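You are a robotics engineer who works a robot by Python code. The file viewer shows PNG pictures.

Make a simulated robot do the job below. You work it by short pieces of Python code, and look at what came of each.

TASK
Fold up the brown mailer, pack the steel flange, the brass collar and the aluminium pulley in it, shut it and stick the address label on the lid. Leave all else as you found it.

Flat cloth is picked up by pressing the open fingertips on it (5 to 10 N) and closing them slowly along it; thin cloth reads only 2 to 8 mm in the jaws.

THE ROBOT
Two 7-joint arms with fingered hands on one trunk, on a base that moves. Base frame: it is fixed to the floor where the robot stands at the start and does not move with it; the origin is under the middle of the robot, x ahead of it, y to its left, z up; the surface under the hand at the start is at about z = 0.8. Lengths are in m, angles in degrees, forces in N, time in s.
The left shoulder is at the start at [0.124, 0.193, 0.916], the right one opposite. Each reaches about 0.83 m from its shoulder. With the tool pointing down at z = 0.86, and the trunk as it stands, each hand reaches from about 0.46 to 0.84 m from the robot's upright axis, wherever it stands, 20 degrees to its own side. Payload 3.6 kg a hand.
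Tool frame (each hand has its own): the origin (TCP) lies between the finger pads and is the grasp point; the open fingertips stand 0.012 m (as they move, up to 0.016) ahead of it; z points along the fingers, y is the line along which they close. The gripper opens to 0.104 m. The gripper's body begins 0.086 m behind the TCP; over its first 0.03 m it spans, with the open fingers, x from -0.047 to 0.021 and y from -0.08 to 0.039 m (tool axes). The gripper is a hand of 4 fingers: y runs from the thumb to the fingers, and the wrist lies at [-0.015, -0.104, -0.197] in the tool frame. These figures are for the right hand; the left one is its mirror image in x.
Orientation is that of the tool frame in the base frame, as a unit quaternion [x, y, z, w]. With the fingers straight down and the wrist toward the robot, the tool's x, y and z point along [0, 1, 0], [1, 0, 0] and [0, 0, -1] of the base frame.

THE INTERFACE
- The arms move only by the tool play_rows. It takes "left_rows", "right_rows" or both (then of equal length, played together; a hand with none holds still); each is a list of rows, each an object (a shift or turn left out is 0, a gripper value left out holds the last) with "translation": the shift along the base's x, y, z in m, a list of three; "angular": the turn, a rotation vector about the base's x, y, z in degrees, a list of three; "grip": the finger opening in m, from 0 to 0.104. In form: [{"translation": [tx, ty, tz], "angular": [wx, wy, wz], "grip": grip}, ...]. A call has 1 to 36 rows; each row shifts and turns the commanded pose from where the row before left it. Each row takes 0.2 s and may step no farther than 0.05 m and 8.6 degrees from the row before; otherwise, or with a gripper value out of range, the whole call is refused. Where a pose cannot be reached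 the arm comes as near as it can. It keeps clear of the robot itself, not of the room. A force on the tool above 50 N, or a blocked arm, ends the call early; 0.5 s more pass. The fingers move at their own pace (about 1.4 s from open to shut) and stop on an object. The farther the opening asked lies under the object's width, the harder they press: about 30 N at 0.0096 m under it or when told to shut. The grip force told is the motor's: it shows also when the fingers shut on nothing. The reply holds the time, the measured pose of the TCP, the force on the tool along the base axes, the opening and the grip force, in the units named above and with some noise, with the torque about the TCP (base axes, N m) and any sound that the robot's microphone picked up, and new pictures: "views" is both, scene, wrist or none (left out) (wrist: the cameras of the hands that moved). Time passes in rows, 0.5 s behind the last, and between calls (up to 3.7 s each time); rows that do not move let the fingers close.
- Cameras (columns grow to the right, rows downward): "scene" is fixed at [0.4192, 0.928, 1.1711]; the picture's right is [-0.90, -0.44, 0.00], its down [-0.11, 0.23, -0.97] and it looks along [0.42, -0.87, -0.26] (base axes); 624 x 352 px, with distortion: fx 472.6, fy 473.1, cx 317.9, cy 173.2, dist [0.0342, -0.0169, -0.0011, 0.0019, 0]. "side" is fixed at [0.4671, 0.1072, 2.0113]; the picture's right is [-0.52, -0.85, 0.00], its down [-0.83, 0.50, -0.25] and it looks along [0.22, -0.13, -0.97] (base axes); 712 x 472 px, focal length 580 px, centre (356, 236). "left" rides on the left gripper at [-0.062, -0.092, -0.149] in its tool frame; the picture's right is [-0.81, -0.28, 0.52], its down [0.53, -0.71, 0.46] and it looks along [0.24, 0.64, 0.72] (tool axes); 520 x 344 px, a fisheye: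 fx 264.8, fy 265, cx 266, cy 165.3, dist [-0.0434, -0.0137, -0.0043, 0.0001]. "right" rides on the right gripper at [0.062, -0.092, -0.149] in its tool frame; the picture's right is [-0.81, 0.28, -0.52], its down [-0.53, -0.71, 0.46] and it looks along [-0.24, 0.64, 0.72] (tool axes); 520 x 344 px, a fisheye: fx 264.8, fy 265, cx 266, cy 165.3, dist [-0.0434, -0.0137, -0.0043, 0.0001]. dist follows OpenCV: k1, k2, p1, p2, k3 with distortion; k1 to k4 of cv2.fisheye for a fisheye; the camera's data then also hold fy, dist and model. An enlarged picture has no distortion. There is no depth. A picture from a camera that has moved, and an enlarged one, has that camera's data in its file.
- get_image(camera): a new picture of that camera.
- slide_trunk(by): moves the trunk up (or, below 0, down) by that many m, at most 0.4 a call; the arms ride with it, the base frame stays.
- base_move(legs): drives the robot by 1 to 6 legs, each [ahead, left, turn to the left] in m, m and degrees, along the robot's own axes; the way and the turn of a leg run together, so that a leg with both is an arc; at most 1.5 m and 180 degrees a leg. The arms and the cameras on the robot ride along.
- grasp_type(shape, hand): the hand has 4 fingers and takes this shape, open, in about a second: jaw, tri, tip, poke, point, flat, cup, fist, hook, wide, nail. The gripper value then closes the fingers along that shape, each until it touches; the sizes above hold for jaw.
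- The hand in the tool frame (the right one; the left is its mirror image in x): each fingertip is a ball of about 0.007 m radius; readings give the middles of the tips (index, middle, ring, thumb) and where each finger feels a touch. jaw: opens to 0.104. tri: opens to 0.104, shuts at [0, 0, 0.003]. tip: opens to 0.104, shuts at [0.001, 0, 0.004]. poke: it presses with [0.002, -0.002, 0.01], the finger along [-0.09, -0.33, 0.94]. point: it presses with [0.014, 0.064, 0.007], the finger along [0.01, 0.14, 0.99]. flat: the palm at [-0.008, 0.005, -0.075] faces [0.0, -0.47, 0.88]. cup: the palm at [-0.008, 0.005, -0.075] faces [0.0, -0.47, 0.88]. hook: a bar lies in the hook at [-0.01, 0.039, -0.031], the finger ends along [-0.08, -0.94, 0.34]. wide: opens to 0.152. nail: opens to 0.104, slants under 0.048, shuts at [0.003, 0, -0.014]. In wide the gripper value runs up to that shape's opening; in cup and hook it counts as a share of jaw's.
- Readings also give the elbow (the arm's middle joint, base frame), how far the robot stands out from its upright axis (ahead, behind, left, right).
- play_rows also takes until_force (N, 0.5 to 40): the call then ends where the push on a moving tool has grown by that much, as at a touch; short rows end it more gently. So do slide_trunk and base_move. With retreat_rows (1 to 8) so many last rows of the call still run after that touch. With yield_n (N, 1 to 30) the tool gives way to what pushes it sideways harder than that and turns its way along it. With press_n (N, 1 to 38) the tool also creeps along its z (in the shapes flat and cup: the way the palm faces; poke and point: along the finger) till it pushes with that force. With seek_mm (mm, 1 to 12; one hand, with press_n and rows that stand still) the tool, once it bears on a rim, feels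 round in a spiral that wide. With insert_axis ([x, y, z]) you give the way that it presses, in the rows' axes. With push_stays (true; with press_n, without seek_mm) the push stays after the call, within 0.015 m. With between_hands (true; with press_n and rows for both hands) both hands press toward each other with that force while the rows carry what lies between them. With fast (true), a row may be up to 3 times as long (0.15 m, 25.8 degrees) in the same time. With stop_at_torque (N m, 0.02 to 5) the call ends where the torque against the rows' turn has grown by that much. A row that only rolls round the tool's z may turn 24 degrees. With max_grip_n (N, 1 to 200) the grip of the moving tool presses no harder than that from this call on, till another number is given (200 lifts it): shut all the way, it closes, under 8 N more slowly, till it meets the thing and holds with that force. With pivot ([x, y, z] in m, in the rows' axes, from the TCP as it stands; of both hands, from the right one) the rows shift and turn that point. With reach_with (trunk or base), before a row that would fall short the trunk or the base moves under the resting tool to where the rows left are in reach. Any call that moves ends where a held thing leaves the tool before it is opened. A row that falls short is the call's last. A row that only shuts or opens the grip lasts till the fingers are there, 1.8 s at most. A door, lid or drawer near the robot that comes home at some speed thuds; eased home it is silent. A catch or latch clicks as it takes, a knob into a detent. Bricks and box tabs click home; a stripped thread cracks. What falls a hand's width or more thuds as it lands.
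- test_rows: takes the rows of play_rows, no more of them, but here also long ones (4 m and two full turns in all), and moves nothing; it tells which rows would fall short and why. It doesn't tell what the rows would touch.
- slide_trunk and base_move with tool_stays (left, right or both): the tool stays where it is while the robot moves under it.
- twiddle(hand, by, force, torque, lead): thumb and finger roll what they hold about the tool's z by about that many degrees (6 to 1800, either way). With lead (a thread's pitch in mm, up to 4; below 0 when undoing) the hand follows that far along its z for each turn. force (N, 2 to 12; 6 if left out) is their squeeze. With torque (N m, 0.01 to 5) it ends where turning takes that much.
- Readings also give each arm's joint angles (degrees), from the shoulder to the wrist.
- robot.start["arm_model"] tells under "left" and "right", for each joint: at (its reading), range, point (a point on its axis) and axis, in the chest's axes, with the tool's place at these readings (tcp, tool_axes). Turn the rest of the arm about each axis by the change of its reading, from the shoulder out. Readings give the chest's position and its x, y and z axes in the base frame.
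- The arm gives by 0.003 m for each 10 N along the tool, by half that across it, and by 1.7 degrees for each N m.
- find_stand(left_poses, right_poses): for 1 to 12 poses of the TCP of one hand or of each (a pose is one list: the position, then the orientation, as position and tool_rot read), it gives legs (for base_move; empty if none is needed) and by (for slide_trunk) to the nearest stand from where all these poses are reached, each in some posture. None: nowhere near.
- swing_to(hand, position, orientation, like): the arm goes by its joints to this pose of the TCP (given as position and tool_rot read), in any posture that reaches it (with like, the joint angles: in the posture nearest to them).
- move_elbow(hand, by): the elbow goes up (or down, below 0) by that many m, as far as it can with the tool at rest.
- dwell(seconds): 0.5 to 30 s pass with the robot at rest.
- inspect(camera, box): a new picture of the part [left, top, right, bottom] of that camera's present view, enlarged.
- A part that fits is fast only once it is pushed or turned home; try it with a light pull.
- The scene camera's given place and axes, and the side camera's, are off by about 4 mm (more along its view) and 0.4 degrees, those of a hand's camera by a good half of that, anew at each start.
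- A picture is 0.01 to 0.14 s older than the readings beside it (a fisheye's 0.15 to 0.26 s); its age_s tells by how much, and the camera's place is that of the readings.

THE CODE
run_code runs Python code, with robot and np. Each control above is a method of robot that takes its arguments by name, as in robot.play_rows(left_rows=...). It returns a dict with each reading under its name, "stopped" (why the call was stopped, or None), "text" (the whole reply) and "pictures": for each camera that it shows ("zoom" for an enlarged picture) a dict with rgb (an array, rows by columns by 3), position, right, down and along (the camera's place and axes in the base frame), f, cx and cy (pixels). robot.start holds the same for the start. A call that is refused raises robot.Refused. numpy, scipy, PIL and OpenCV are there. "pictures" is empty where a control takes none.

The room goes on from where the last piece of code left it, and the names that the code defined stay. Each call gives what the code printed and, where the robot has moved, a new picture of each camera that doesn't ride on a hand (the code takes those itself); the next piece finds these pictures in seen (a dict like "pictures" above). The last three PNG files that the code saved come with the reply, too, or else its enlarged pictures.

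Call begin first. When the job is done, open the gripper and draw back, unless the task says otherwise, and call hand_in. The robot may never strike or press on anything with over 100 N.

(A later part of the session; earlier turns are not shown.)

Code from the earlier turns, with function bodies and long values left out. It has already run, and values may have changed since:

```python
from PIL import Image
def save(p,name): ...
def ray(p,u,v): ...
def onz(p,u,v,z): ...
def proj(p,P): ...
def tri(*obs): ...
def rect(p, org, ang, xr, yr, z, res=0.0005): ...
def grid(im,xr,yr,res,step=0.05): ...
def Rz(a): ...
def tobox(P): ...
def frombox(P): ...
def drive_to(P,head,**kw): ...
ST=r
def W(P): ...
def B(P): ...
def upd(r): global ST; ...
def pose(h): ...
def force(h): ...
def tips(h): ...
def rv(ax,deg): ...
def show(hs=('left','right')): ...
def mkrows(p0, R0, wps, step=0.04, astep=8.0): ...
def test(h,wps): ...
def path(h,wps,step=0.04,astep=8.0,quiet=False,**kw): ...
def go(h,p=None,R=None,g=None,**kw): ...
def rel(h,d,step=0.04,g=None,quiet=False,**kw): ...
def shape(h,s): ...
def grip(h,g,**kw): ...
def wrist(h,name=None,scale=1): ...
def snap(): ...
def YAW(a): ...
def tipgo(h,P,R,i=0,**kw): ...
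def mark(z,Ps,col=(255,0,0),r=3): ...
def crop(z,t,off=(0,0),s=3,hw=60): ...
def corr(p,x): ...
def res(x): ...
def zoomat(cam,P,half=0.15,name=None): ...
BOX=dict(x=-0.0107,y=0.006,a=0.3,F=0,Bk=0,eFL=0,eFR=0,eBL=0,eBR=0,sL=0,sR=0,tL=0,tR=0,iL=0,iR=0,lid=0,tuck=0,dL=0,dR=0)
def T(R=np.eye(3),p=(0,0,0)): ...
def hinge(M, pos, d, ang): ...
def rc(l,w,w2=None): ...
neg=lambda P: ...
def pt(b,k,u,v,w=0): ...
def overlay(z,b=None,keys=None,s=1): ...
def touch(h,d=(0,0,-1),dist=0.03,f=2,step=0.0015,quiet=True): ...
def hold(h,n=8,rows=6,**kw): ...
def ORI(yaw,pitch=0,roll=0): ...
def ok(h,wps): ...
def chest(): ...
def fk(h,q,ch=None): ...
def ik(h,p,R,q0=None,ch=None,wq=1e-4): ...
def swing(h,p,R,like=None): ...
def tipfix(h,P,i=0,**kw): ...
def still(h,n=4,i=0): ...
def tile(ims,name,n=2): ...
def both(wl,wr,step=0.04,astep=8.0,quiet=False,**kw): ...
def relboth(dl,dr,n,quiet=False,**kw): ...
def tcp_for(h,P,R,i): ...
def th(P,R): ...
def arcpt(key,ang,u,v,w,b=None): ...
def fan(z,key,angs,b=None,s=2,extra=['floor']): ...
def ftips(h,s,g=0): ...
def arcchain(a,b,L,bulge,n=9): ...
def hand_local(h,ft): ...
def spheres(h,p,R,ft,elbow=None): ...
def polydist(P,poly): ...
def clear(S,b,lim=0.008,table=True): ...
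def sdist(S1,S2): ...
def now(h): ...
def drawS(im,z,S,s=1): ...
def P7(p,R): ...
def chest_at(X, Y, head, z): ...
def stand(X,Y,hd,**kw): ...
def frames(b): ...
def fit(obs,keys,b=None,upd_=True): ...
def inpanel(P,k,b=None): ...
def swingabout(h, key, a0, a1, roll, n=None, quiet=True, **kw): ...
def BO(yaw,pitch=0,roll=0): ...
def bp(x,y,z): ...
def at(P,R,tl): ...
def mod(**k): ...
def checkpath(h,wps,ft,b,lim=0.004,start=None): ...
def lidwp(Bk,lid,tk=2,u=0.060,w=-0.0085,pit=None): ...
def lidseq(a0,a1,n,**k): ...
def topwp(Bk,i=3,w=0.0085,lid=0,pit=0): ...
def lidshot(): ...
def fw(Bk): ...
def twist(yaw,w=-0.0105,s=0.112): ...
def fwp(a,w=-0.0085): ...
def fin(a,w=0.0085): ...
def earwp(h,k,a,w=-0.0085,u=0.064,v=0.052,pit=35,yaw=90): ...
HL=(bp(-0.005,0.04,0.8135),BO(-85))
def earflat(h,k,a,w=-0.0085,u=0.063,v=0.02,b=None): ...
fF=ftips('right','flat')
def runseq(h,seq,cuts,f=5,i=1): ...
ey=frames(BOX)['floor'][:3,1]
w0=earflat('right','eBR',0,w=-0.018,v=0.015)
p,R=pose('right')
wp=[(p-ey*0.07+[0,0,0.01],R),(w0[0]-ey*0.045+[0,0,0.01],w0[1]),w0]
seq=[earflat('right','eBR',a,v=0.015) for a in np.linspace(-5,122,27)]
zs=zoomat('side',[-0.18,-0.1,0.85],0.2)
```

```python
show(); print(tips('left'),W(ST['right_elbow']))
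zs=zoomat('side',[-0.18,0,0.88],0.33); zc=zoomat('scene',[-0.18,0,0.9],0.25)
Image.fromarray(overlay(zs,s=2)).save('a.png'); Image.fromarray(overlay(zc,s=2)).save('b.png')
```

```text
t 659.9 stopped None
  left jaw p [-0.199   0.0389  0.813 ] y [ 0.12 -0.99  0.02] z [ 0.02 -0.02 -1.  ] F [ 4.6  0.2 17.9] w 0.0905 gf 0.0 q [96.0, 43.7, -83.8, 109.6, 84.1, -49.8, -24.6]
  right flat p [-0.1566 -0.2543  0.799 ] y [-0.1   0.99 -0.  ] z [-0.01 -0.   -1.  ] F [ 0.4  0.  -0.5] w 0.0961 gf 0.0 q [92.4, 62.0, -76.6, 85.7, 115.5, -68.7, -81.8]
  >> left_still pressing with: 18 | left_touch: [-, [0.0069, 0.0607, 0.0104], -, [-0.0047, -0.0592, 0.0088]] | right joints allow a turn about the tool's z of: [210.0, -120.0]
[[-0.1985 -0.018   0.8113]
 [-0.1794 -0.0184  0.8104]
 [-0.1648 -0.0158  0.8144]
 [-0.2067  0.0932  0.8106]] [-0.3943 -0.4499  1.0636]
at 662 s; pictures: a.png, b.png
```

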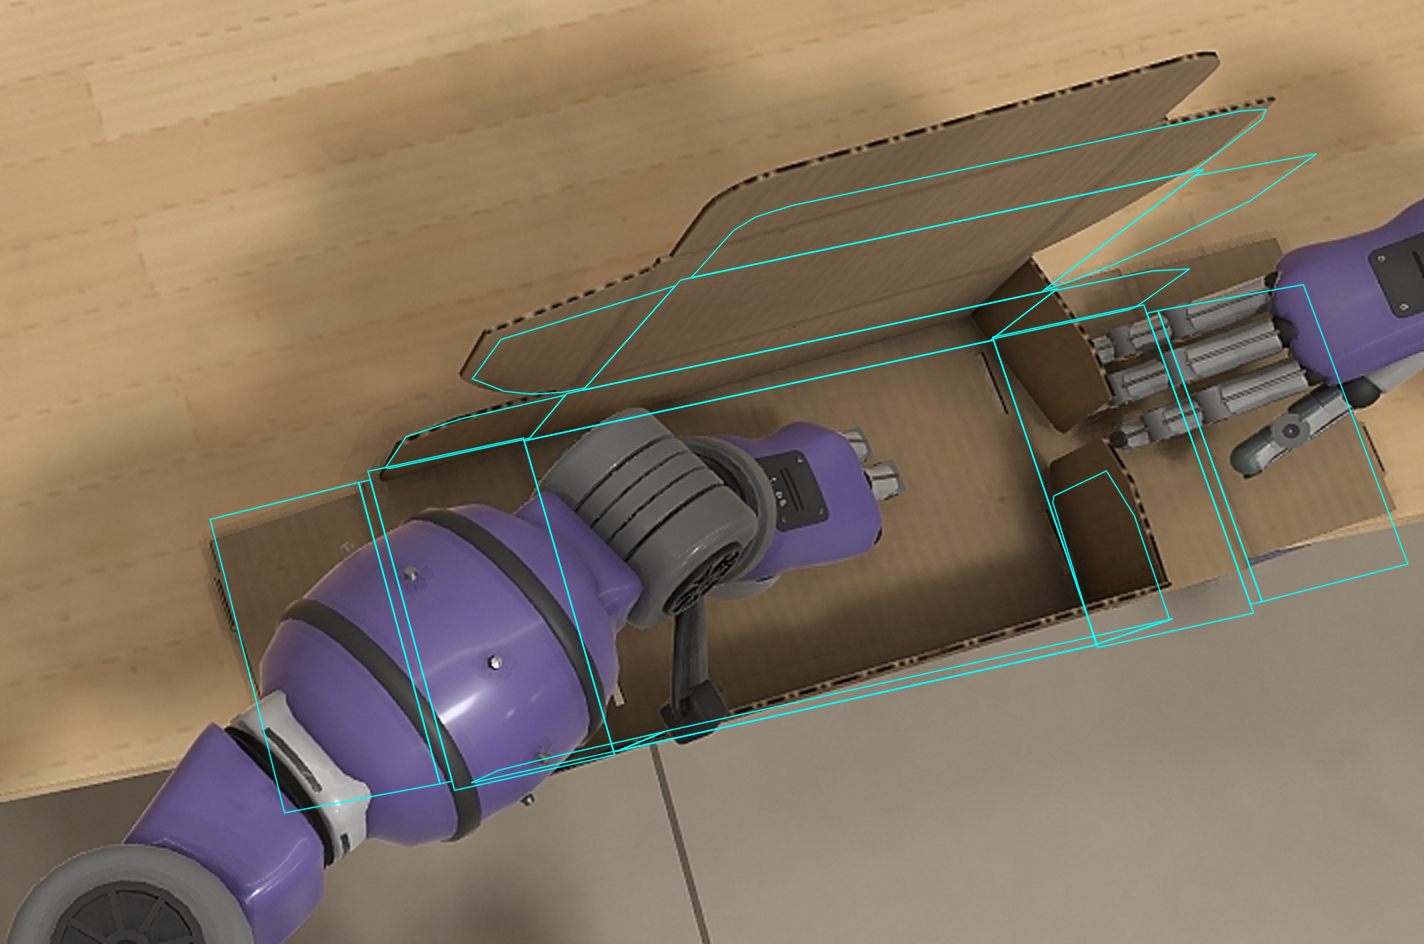

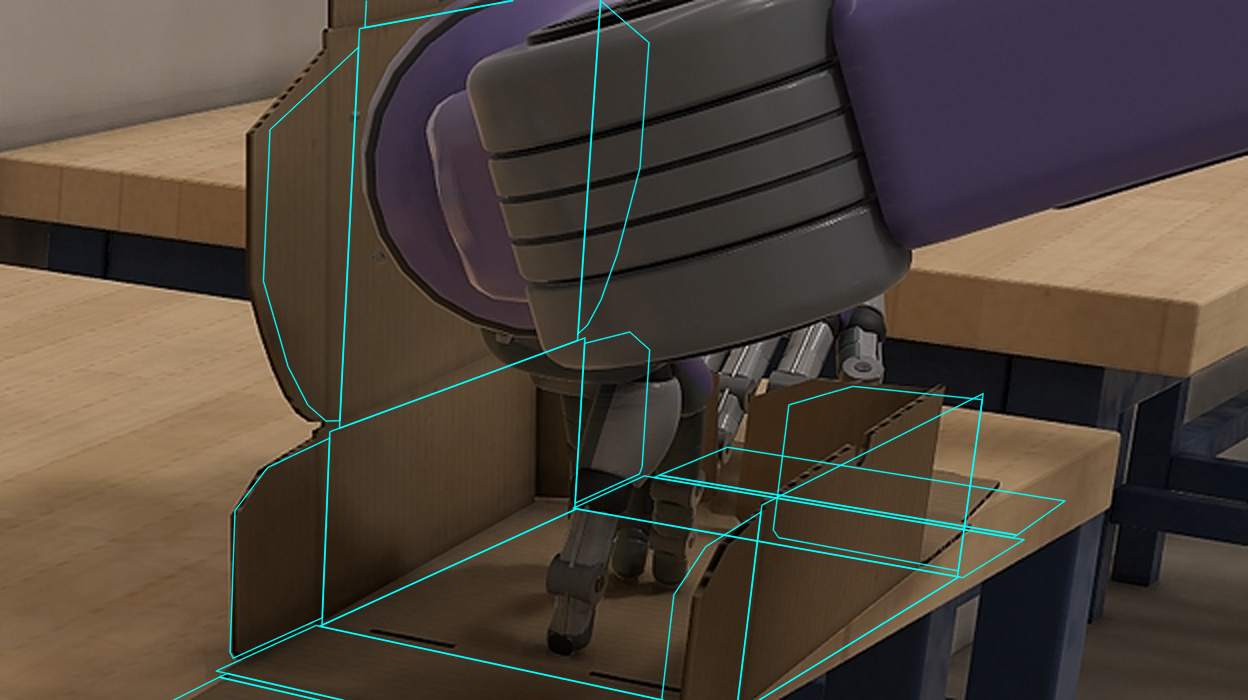

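```python
fit([(zs,2,1276,238,'iR',0.0765,0.0735),(zs,2,1395,510,'iR',0.0765,-0.0735),(zs,2,209,541,'iL',0.0765,-0.0735),(zs,2,1169,584,'F',0.078,0.1205),(zs,2,972,314,'floor',0.079,-0.1205),(zs,2,657,260,'lid',0.155,0.1125),(zc,2,755,510,'F',0.078,-0.1205),(zc,2,695,599,'eFL',0.0745,0.061),(zs,2,1064,432,'eBR',0.0745,0.006),(zs,2,1104,408,'eBR',0.0745,0.061),(zc,2,233,517,'eBL',0.0745,-0.061)],['x','y','a','F','Bk','eFL','eBR','eBL'])
def mv(h,wps,step=0.03,quiet=True,**kw):
    # transit through waypoints, coming to rest at each
    p,R=pose(h); rows=[]
    for w in wps:
        rows+=mkrows(p,R,[w],step)+[{},{}]
        p=p if w[0] is None else np.array(w[0],float); R=R if w[1] is None else w[1]
    rows=rows[:-2]
    for i in range(0,len(rows),36):
        r=upd(robot.play_rows(**{h+'_rows':rows[i:i+36]},**kw))
        if r['stopped']: print('STOP',r['stopped'][:80]); break
    if not quiet: show(h)
    return r
seq=[earflat('right','eBR',a,v=0.015,u=0.06) for a in np.linspace(66,123,13)]
print(clear(spheres('right',*seq[-1],fF),mod(eBR=123),0.004))
good=runseq('right',seq,[7])
if good: path('right',[earflat('right','eBR',a,v=0.015,u=0.06) for a in np.linspace(123,65,10)],quiet=True)
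zs=zoomat('side',[-0.18,-0.1,0.85],0.2); Image.fromarray(fan(zs,'eBR',range(60,121,10),extra=['floor','F','Bk','eFR'])).save('b.png')
```

```text
{'x': -0.1886, 'y': 0.0004, 'a': 5.1077, 'F': 91.0035, 'Bk': 85.2863, 'eFL': -2.0495, 'eBR': 80.2333, 'eBL': 0.1926} [-0.2  1.   0.5  1.3 -1.4 -0.8 -0.3 -1.6 -1.3  0.2  0.9  0.6  2.1 -3.5  0.3 -1.7 -2.7  2.6  2.  -4.   0.1 -1.2]
eFR/idx:-6 eFR/thtip:-4 eBR/midtip:0 eBR/ringtip:1 eFR/mid:3
meanF [ 0.18 -0.07 -0.13] tip [-0.1588 -0.1242  0.8188] tool tip [-0.0105, 0.1064, -0.019] None 
meanF [ 0.15 -0.65  0.05] tip [-0.162  -0.0853  0.8249] tool tip [-0.012, 0.1066, -0.0203] [[0.018, 0.0999, -0.0314], [-0.0151, 0.115, -0.0199], None, None]
at 675 s; pictures: scene, side, b.png
```

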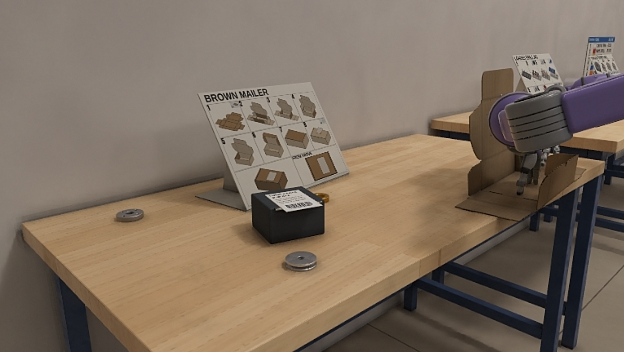

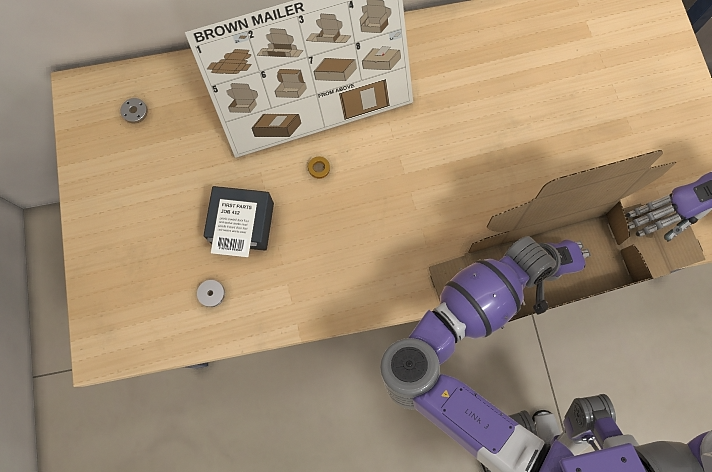

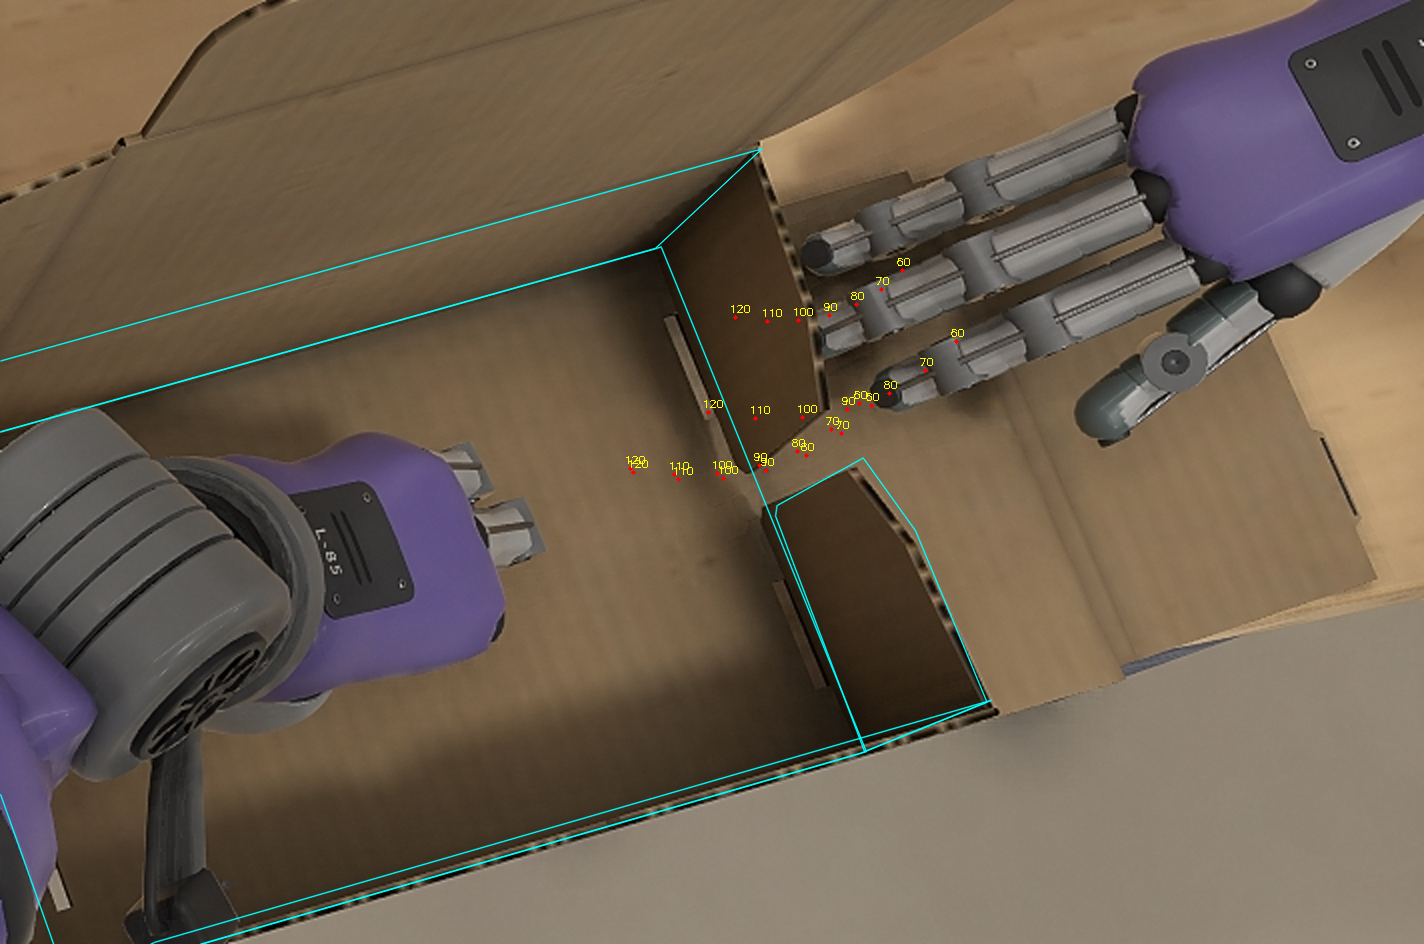

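```python
BOX.update(eBR=93,eFR=90,F=90,Bk=86)
ey=frames(BOX)['floor'][:3,1]
p,R=pose('right'); mv('right',[(p-ey*0.05,R),(p-ey*0.07+[-0.04,0,0.14],R)])
mv('left',[(pose('left')[0]+[0,0,0.02],None),(pose('left')[0]+[-0.01,0,0.12],None),(bp(-0.04,0.36,0.96),BO(-70))])
shape('right','jaw'); grip('right',0.08); shape('left','flat')
HR=(bp(-0.005,-0.025,0.814),BO(85))
wp=[(HR[0]+[-0.015,0,0.12],HR[1]),(HR[0]+[0,0,0.012],HR[1])]
if checkpath('right',wp,ST['right_fingertips'],BOX) and ok('right',wp): mv('right',wp); touch('right',f=2.5); hold('right',18); print(clear(now('right'),BOX,0.02,False))
zs=zoomat('side',[-0.18,0,0.88],0.33); zc=zoomat('scene',[-0.18,0,0.9],0.25)
Image.fromarray(overlay(zs,s=2)).save('a.png'); Image.fromarray(overlay(zc,s=2)).save('b.png')
```

```text
right jaw [[0.0059, 0.0601, 0.002], [-0.0107, 0.0607, 0.0029], [-0.028, 0.0628, -0.0001], [0.0084, -0.0523, 0.0031]]
right w 0.0796 gf 0.1 [[0.0059, 0.048, 0.0043], [-0.0114, 0.0469, 0.0044], [-0.0279, 0.0484, 0.0004], [-0.0001, -0.0481, 0.003]]
left flat [[-0.0114, 0.0918, -0.0198], [0.0106, 0.1014, -0.0158], [0.0317, 0.094, -0.0198], [-0.0475, 0.0521, -0.0452]]
clear
every row is in reach
t 695.2 stopped None
  right jaw p [-0.1919 -0.0242  0.814 ] y [-0.    1.    0.01] z [ 0.01  0.01 -1.  ] F [-1.9 -1.2 19.4] w 0.0818 gf 0.1 q [95.2, 42.8, -82.2, 106.1, 89.0, -52.8, -33.0]
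  >> left_mean force: [0.02, 0.13, -0.13] | right_mean force: [-1.57, -0.41, 15.61] | right_still pressing with: 18 | right_touch: [-, [-0.0071, 0.0459, 0.0119], -, [0.0039, -0.0536, 0.0113]] | right joints allow a turn about the tool's z of: [170.0, -160.0]
floor/thtip:-1 floor/idxtip:1 floor/midtip:1 floor/ringtip:5 floor/th:11 floor/idx:12 floor/mid:12 floor/ring:16
at 695 s; pictures: scene, side, a.png, b.png
```

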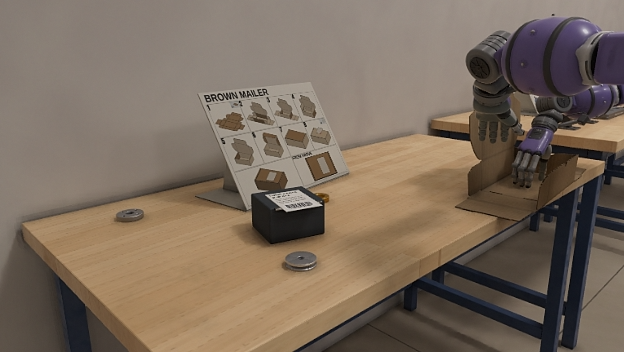

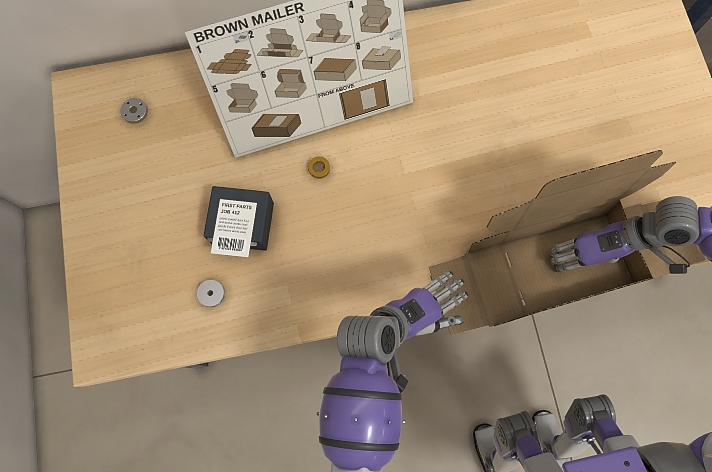

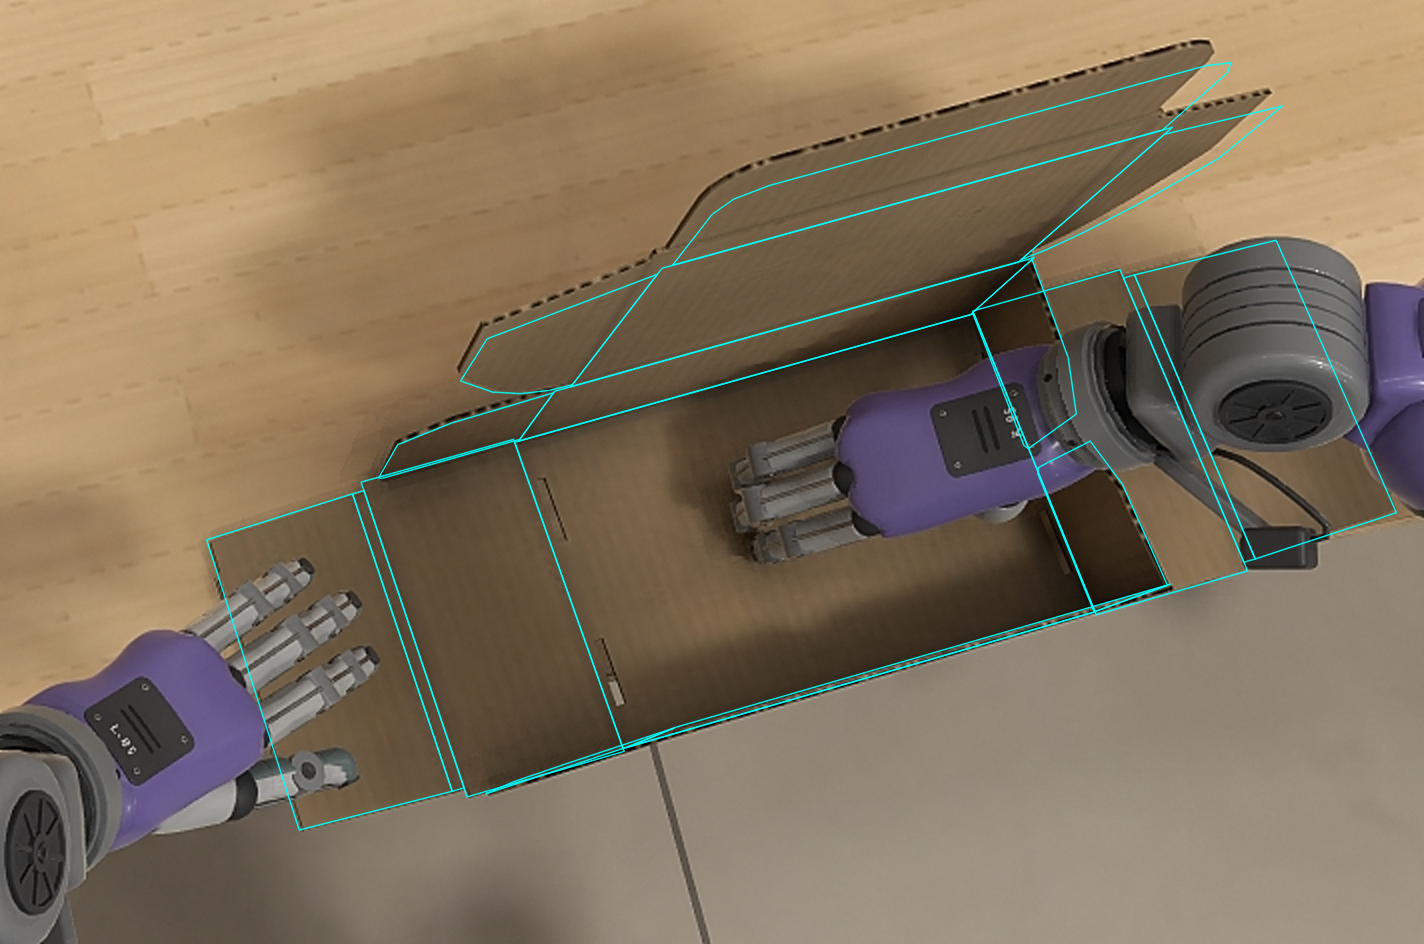

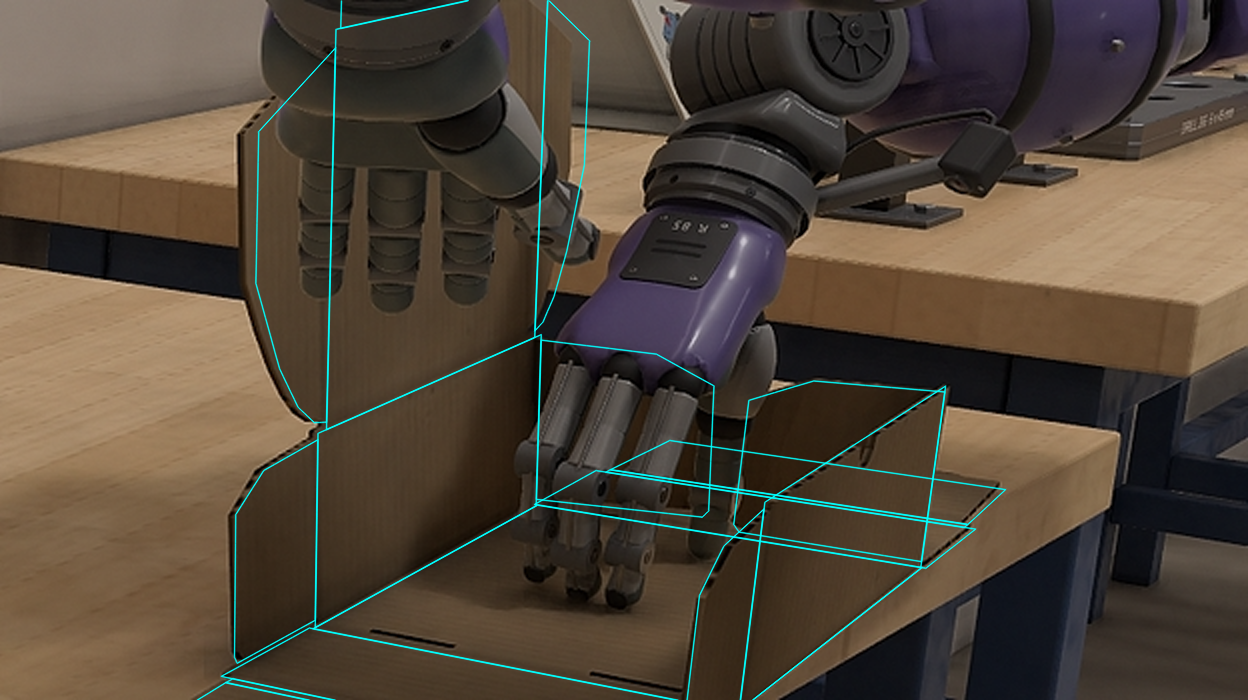

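```python
BOX.update(Bk=85.2,lid=-0.8,x=-0.188)
fFL=ftips('left','flat')
def doear(k,wp,top=120):
    seq=[earflat('left',k,a,v=0.015,u=0.061) for a in np.linspace(-7,top,27)]
    if not(checkpath('left',wp,fFL,BOX) and ok('left',wp+seq[::6])): return False
    mv('left',wp)
    good=runseq('left',seq,[7,12,20])
    if good: path('left',[earflat('left',k,a,v=0.015,u=0.061) for a in np.linspace(top,65,10)],quiet=True); BOX[k]=88
    return good
w0=earflat('left','eBL',0,w=-0.018,v=0.015)
good=doear('eBL',[(w0[0]+ey*0.05+[0,0,0.07],w0[1]),(w0[0]+ey*0.045+[0,0,0.005],w0[1]),w0])
zs=zoomat('side',[-0.18,0.1,0.85],0.2); Image.fromarray(overlay(zs,s=2)).save('a.png')
zc=zoomat('scene',[-0.18,0.1,0.86],0.2); Image.fromarray(overlay(zc,s=2)).save('b.png')
```

```text
clear
every row is in reach
meanF [0.86 0.34 0.07] tip [-0.1146  0.1751  0.8118] tool tip [0.0105, 0.1051, -0.0188] [[-0.0166, 0.1041, -0.0234], None, None, None] 
meanF [0.36 0.55 0.17] tip [-0.1411  0.1646  0.8203] tool tip [0.0105, 0.1051, -0.0188] [[-0.0153, 0.1029, -0.0214], None, None, None] 
meanF [ 0.26  0.81 -0.06] tip [-0.1809  0.1352  0.8214] tool tip [0.0095, 0.1073, -0.0197] [None, [0.0055, 0.1147, -0.0186], None, None] 
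meanF [-0.39  0.34  0.28] tip [-0.1788  0.095   0.8249] tool tip [0.0121, 0.106, -0.0208] [None, [0.0148, 0.1146, -0.0194], None, None]
at 717 s; pictures: scene, side, a.png, b.png
```

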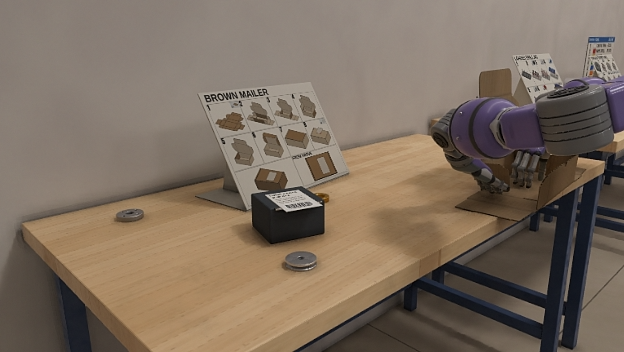

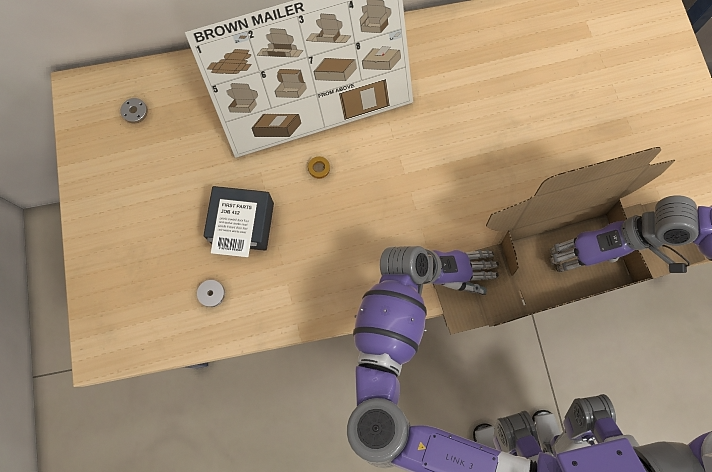

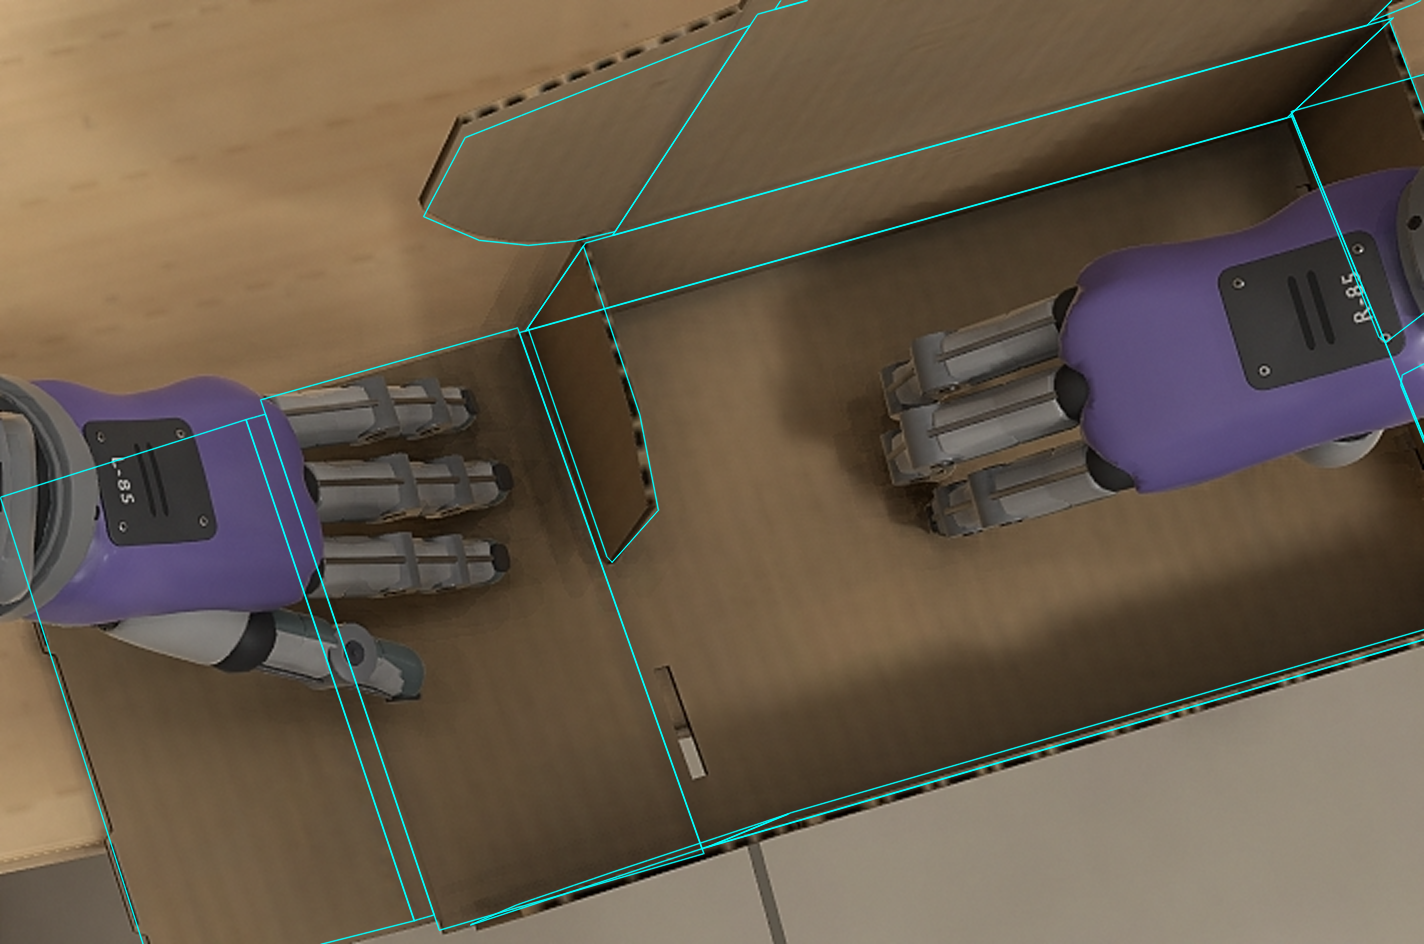

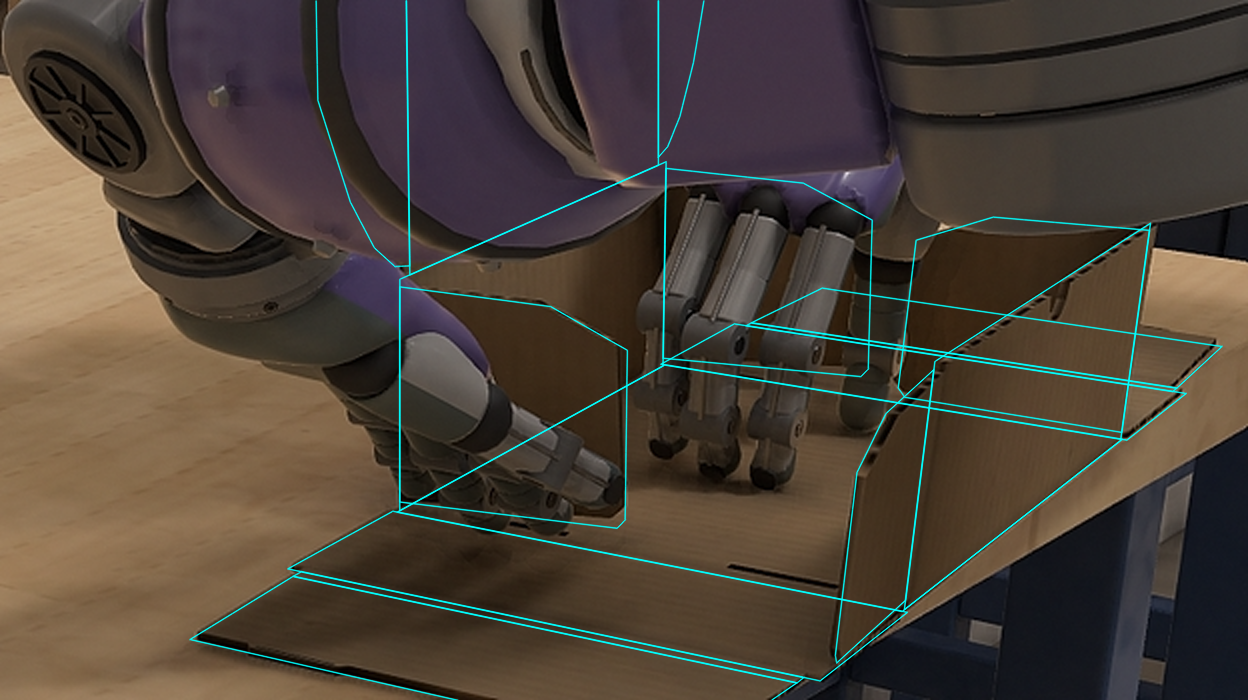

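```python
BOX.update(Bk=84.7,F=89)
w0=earflat('left','eFL',-2,w=-0.018,v=0.015); p,R=pose('left')
good=doear('eFL',[(p+ey*0.075+[0,0,0.01],R),(w0[0]+ey*0.05+[0,0,0.01],w0[1]),w0],top=119)
if good:
    p,R=pose('left'); mv('left',[(p+ey*0.06+[0,0,0.02],R),(p+ey*0.12+[0,0,0.15],BO(-50))])
zs=zoomat('side',[-0.18,0.05,0.85],0.26); Image.fromarray(overlay(zs,s=2)).save('a.png')
zc=zoomat('scene',[-0.18,0.1,0.86],0.2); Image.fromarray(overlay(zc,s=2)).save('b.png')
```

```text
clear
every row is in reach
meanF [-1.14 -0.07 -0.21] tip [-0.2881  0.1606  0.8108] tool tip [0.0105, 0.1029, -0.0162] [None, None, [0.0378, 0.1053, -0.0236], None] 
meanF [-0.53  0.22  0.43] tip [-0.2613  0.1563  0.8152] tool tip [0.0105, 0.1029, -0.0162] [None, None, [0.0375, 0.1047, -0.0224], None] 
meanF [ 0.2   0.78 -0.18] tip [-0.2177  0.1309  0.8162] tool tip [0.0114, 0.107, -0.0186] [None, [0.0148, 0.1148, -0.0184], None, None] 
meanF [ 0.13  0.91 -0.01] tip [-0.2088  0.0923  0.8195] tool tip [0.0114, 0.1071, -0.0196] [None, [0.0063, 0.1154, -0.0207], [0.0372, 0.1049, -0.0223], None]
at 740 s; pictures: scene, side, a.png, b.png
```

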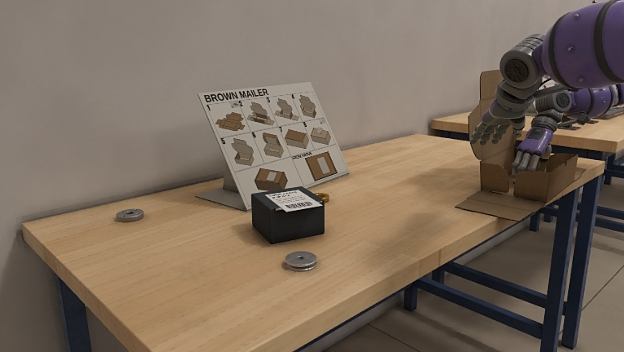

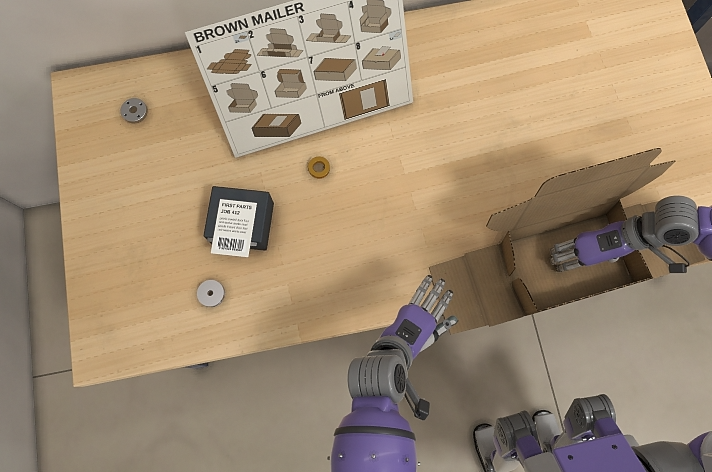

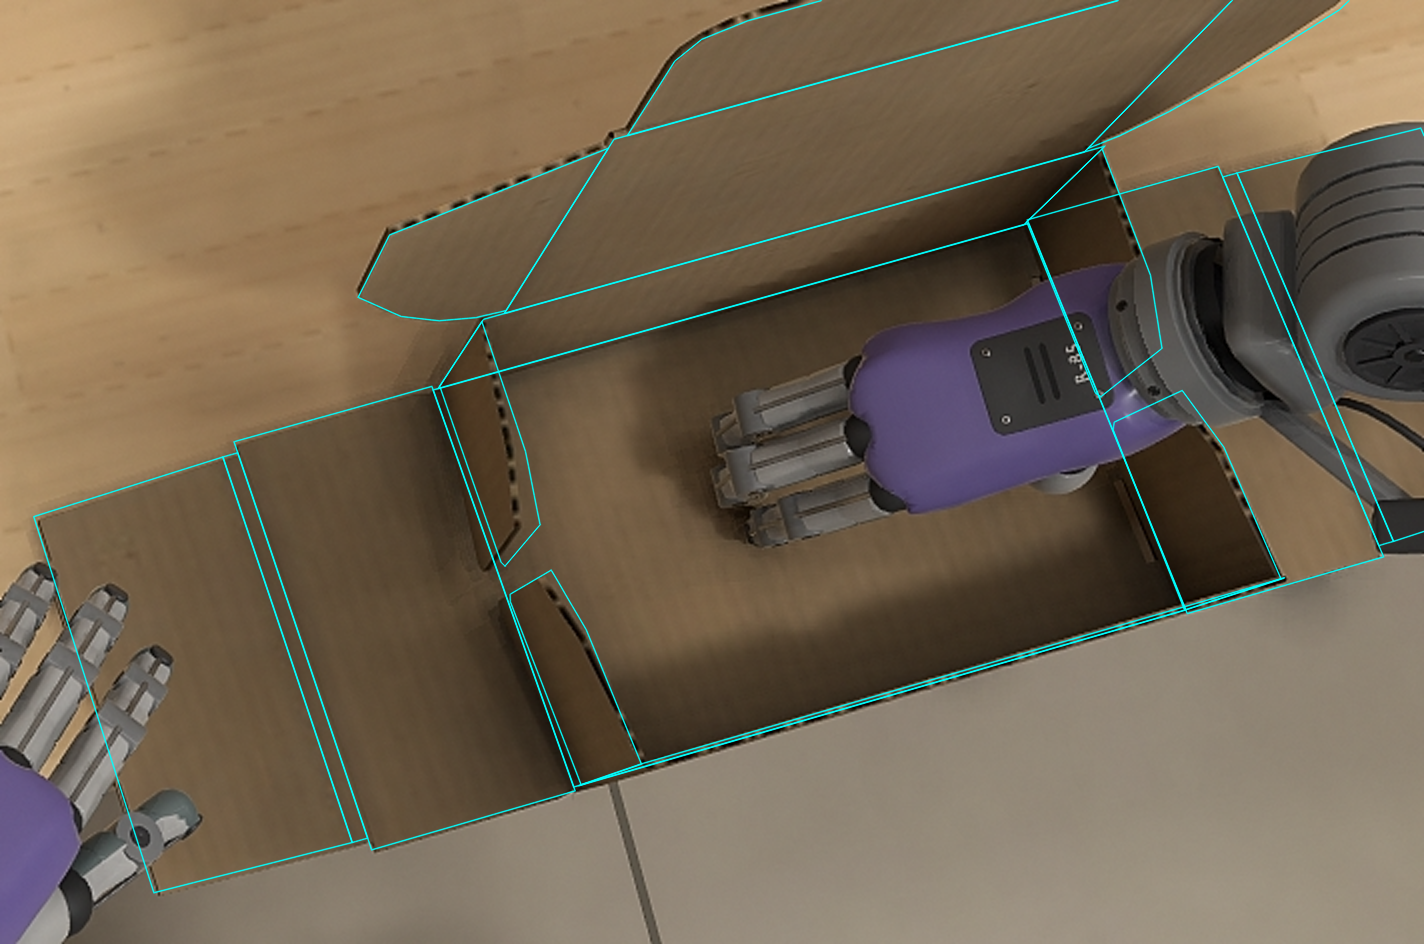

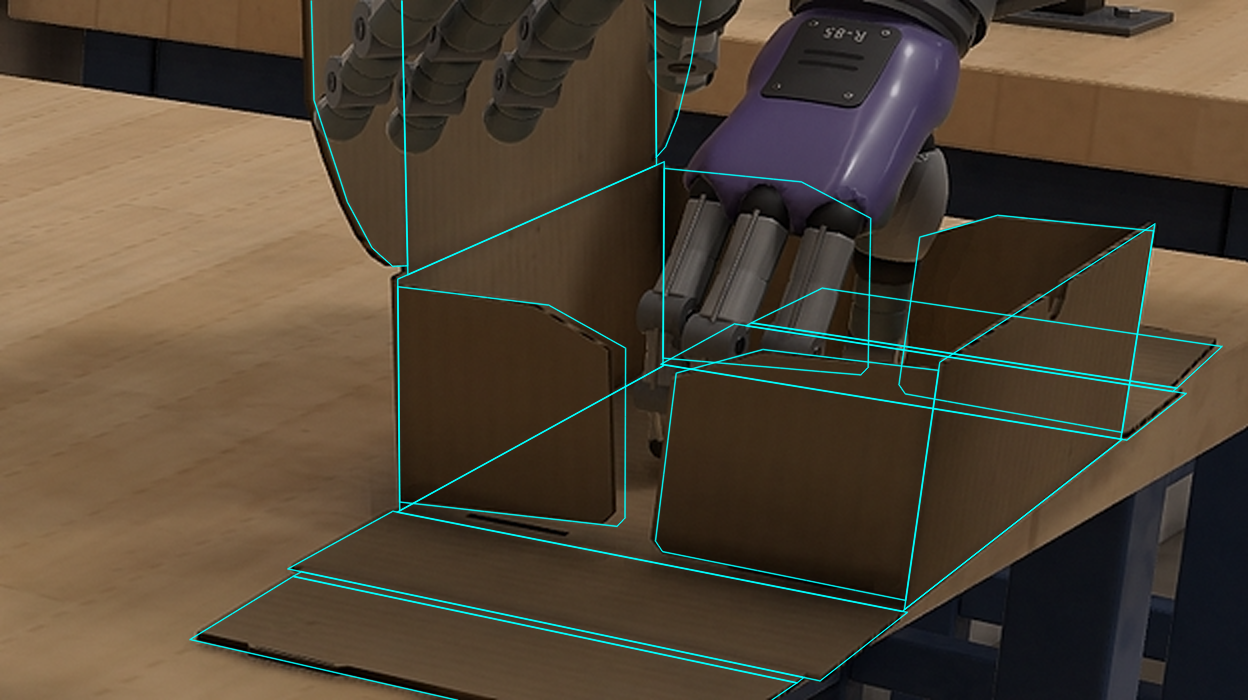

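```python
BOX.update(eBL=81,eFL=86)
rel('right',[0,0,0.012],quiet=True); grip('right',0.06)
HR=(bp(-0.005,-0.045,0.815),BO(85)); mv('right',[(HR[0]+[0,0,0.012],HR[1])]); touch('right',f=2.5); hold('right',18); print(clear(now('right'),BOX,0.015,False))
shape('left','nail'); grip('left',0.044); fNL=ftips('left','nail',0.044)
def sidewp(h,s,t,i,u=0.064,v=0.052,w=-0.0085,pit=None):
    S='L' if h=='left' else 'R'; sg=1 if S=='L' else -1
    b=mod(**{'s'+S:s,'t'+S:t,'i'+S:i}); tot=s+t+i
    R=BO(-90*sg,np.interp(tot,[0,90,150],[28,22,12]) if pit is None else pit)
    return at(pt(b,'i'+S,u,sg*v,w),R,ftips(h,'nail',0.044)[3]),b
for a in ((0,0,0),(30,3,3),(60,3,3),(88,3,3),(90,25,8),(90,45,10)):
    w,b=sidewp('left',*a); q,e1,e2=ik('left',*w); S=spheres('left',*w,fNL,fk('left',q)[2][3]); print(a,w[0].round(3),q.round(),round(e1,3),clear(S,b,0.007),sdist(now('right'),S))
w0,_=sidewp('left',0,0,0,u=0.098,w=-0.013); w1,_=sidewp('left',0,0,0,w=-0.012)
wp=[(w0[0]+[0,0,0.06],w0[1]),w0,w1]; checkpath('left',wp,fNL,BOX,0.003); ok('left',wp+[sidewp('left',*a)[0] for a in ((30,3,3),(60,3,3),(88,3,3),(90,45,10))])
```

```text
right w 0.06 gf 0.1 [[0.0068, 0.0366, 0.0032], [-0.0115, 0.0368, 0.0045], [-0.0281, 0.0381, 0.0001], [-0.0003, -0.0383, 0.0038]]
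t 746.9 stopped None
  right jaw p [-0.1882 -0.0434  0.8156] y [0. 1. 0.] z [ 0.  0. -1.] F [-0.5 -1.2 17.8] w 0.0614 gf 7.5 q [94.7, 45.2, -80.5, 105.8, 91.1, -54.5, -35.8]
  >> left_mean force: [-0.26, 0.07, -0.03] | right_mean force: [-1.42, -0.92, 15.96] | right_still pressing with: 18 | right_touch: [[0.0101, 0.0401, 0.012], [-0.0087, 0.0362, 0.0122], -, [0.0052, -0.0441, 0.0109]] | right joints allow a turn about the tool's z of: [170.0, -160.0]
floor/midtip:2 floor/thtip:3 floor/idxtip:3 floor/ringtip:6 floor/mid:12 floor/idx:13 floor/th:14
left nail [[-0.0014, 0.0588, 0.0017], [0.009, -0.0027, -0.042], [0.0246, -0.0062, -0.052], [-0.0068, -0.0534, 0.0041]]
left w 0.0435 gf 0.1 [[-0.0012, 0.0295, -0.0137], [0.0097, -0.0038, -0.0461], [0.0253, -0.006, -0.0549], [-0.0004, -0.0305, -0.0147]]
(0, 0, 0) [-0.26   0.234  0.794] [  58.   73.  -57.   97.  146.  -57. -104.] 0.0 iL/th:-1 iL/thtip:0 ('mid', 'idx', np.float64(0.194))
(30, 3, 3) [-0.258  0.215  0.875] [ 70.  80. -59. 109. 143. -55. -89.] 0.0 iL/thtip:0 iL/th:6 ('mid', 'idx', np.float64(0.181))
(60, 3, 3) [-0.254  0.161  0.929] [ 79.  77. -57. 119. 132. -52. -68.] 0.0 iL/thtip:0 ('palm', 'idx', np.float64(0.145))
(88, 3, 3) [-0.247  0.091  0.949] [ 88.  66. -62. 124. 117. -48. -46.] 0.0 iL/thtip:0 ('palm', 'idx', np.float64(0.097))
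(90, 25, 8) [-0.244  0.055  0.939] [ 93.  58. -67. 125. 104. -50. -32.] 0.0 iL/thtip:0 ('palm', 'idxtip', np.float64(0.065))
(90, 45, 10) [-0.242  0.034  0.922] [ 94.  53. -70. 124.  96. -51. -25.] 0.0 iL/thtip:0 ('palm', 'idxtip', np.float64(0.041))
wp2 1.00 iL/th:2
every row is in reach
at 750 s; pictures: scene, side
```

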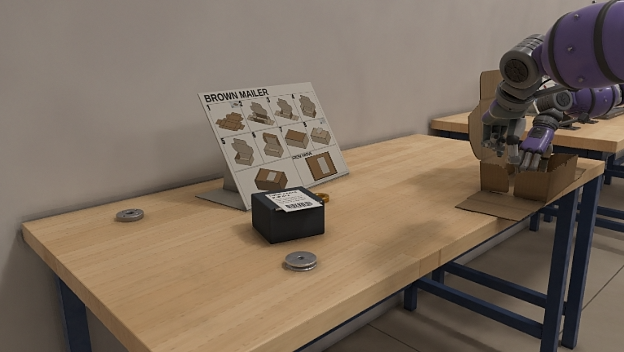

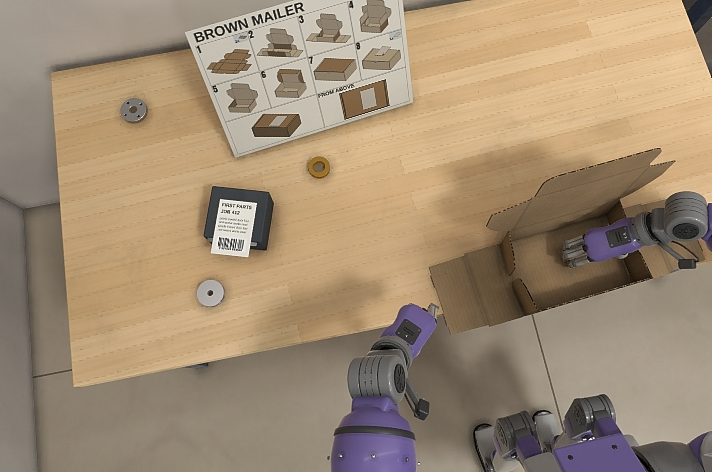

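```python
mv('left',wp[:1]); r=path('left',wp[1:],step=0.005,until_force=3,quiet=True); print(r['stopped']); still('left',i=3)
if not r['stopped']:
    seq=[sidewp('left',s,min(3,s/5),min(3,s/5))[0] for s in np.linspace(0,88,30)]
    good=runseq('left',seq,[10,20],f=5,i=3)
b=mod(sL=88,tL=3,iL=3)
zs=zoomat('side',[-0.18,0.05,0.85],0.26); Image.fromarray(overlay(zs,b,s=2)).save('a.png')
zc=zoomat('scene',[-0.18,0.1,0.88],0.2); Image.fromarray(overlay(zc,b,s=2)).save('b.png')
```

```text
None
meanF [-0.07 -0.04 -0.05] tip [-0.2652  0.2684  0.7896] tool tip [-0.0004, -0.0305, -0.0147] None 
meanF [-0.32  0.53 -1.19] tip [-0.2615  0.2523  0.8696] tool tip [-0.0004, -0.0305, -0.0147] [None, None, None, [-0.0013, -0.0239, -0.0186]] 
meanF [ 0.4   0.43 -0.16] tip [-0.2593  0.199   0.9265] tool tip [-0.0004, -0.0305, -0.0147] [None, None, None, [-0.0008, -0.0226, -0.0141]] 
meanF [-0.18  0.74  0.29] tip [-0.2505  0.125   0.9531] tool tip [-0.0004, -0.0305, -0.0147] [None, None, None, [0.0034, -0.0246, -0.0067]]
at 771 s; pictures: scene, side, a.png, b.png
```

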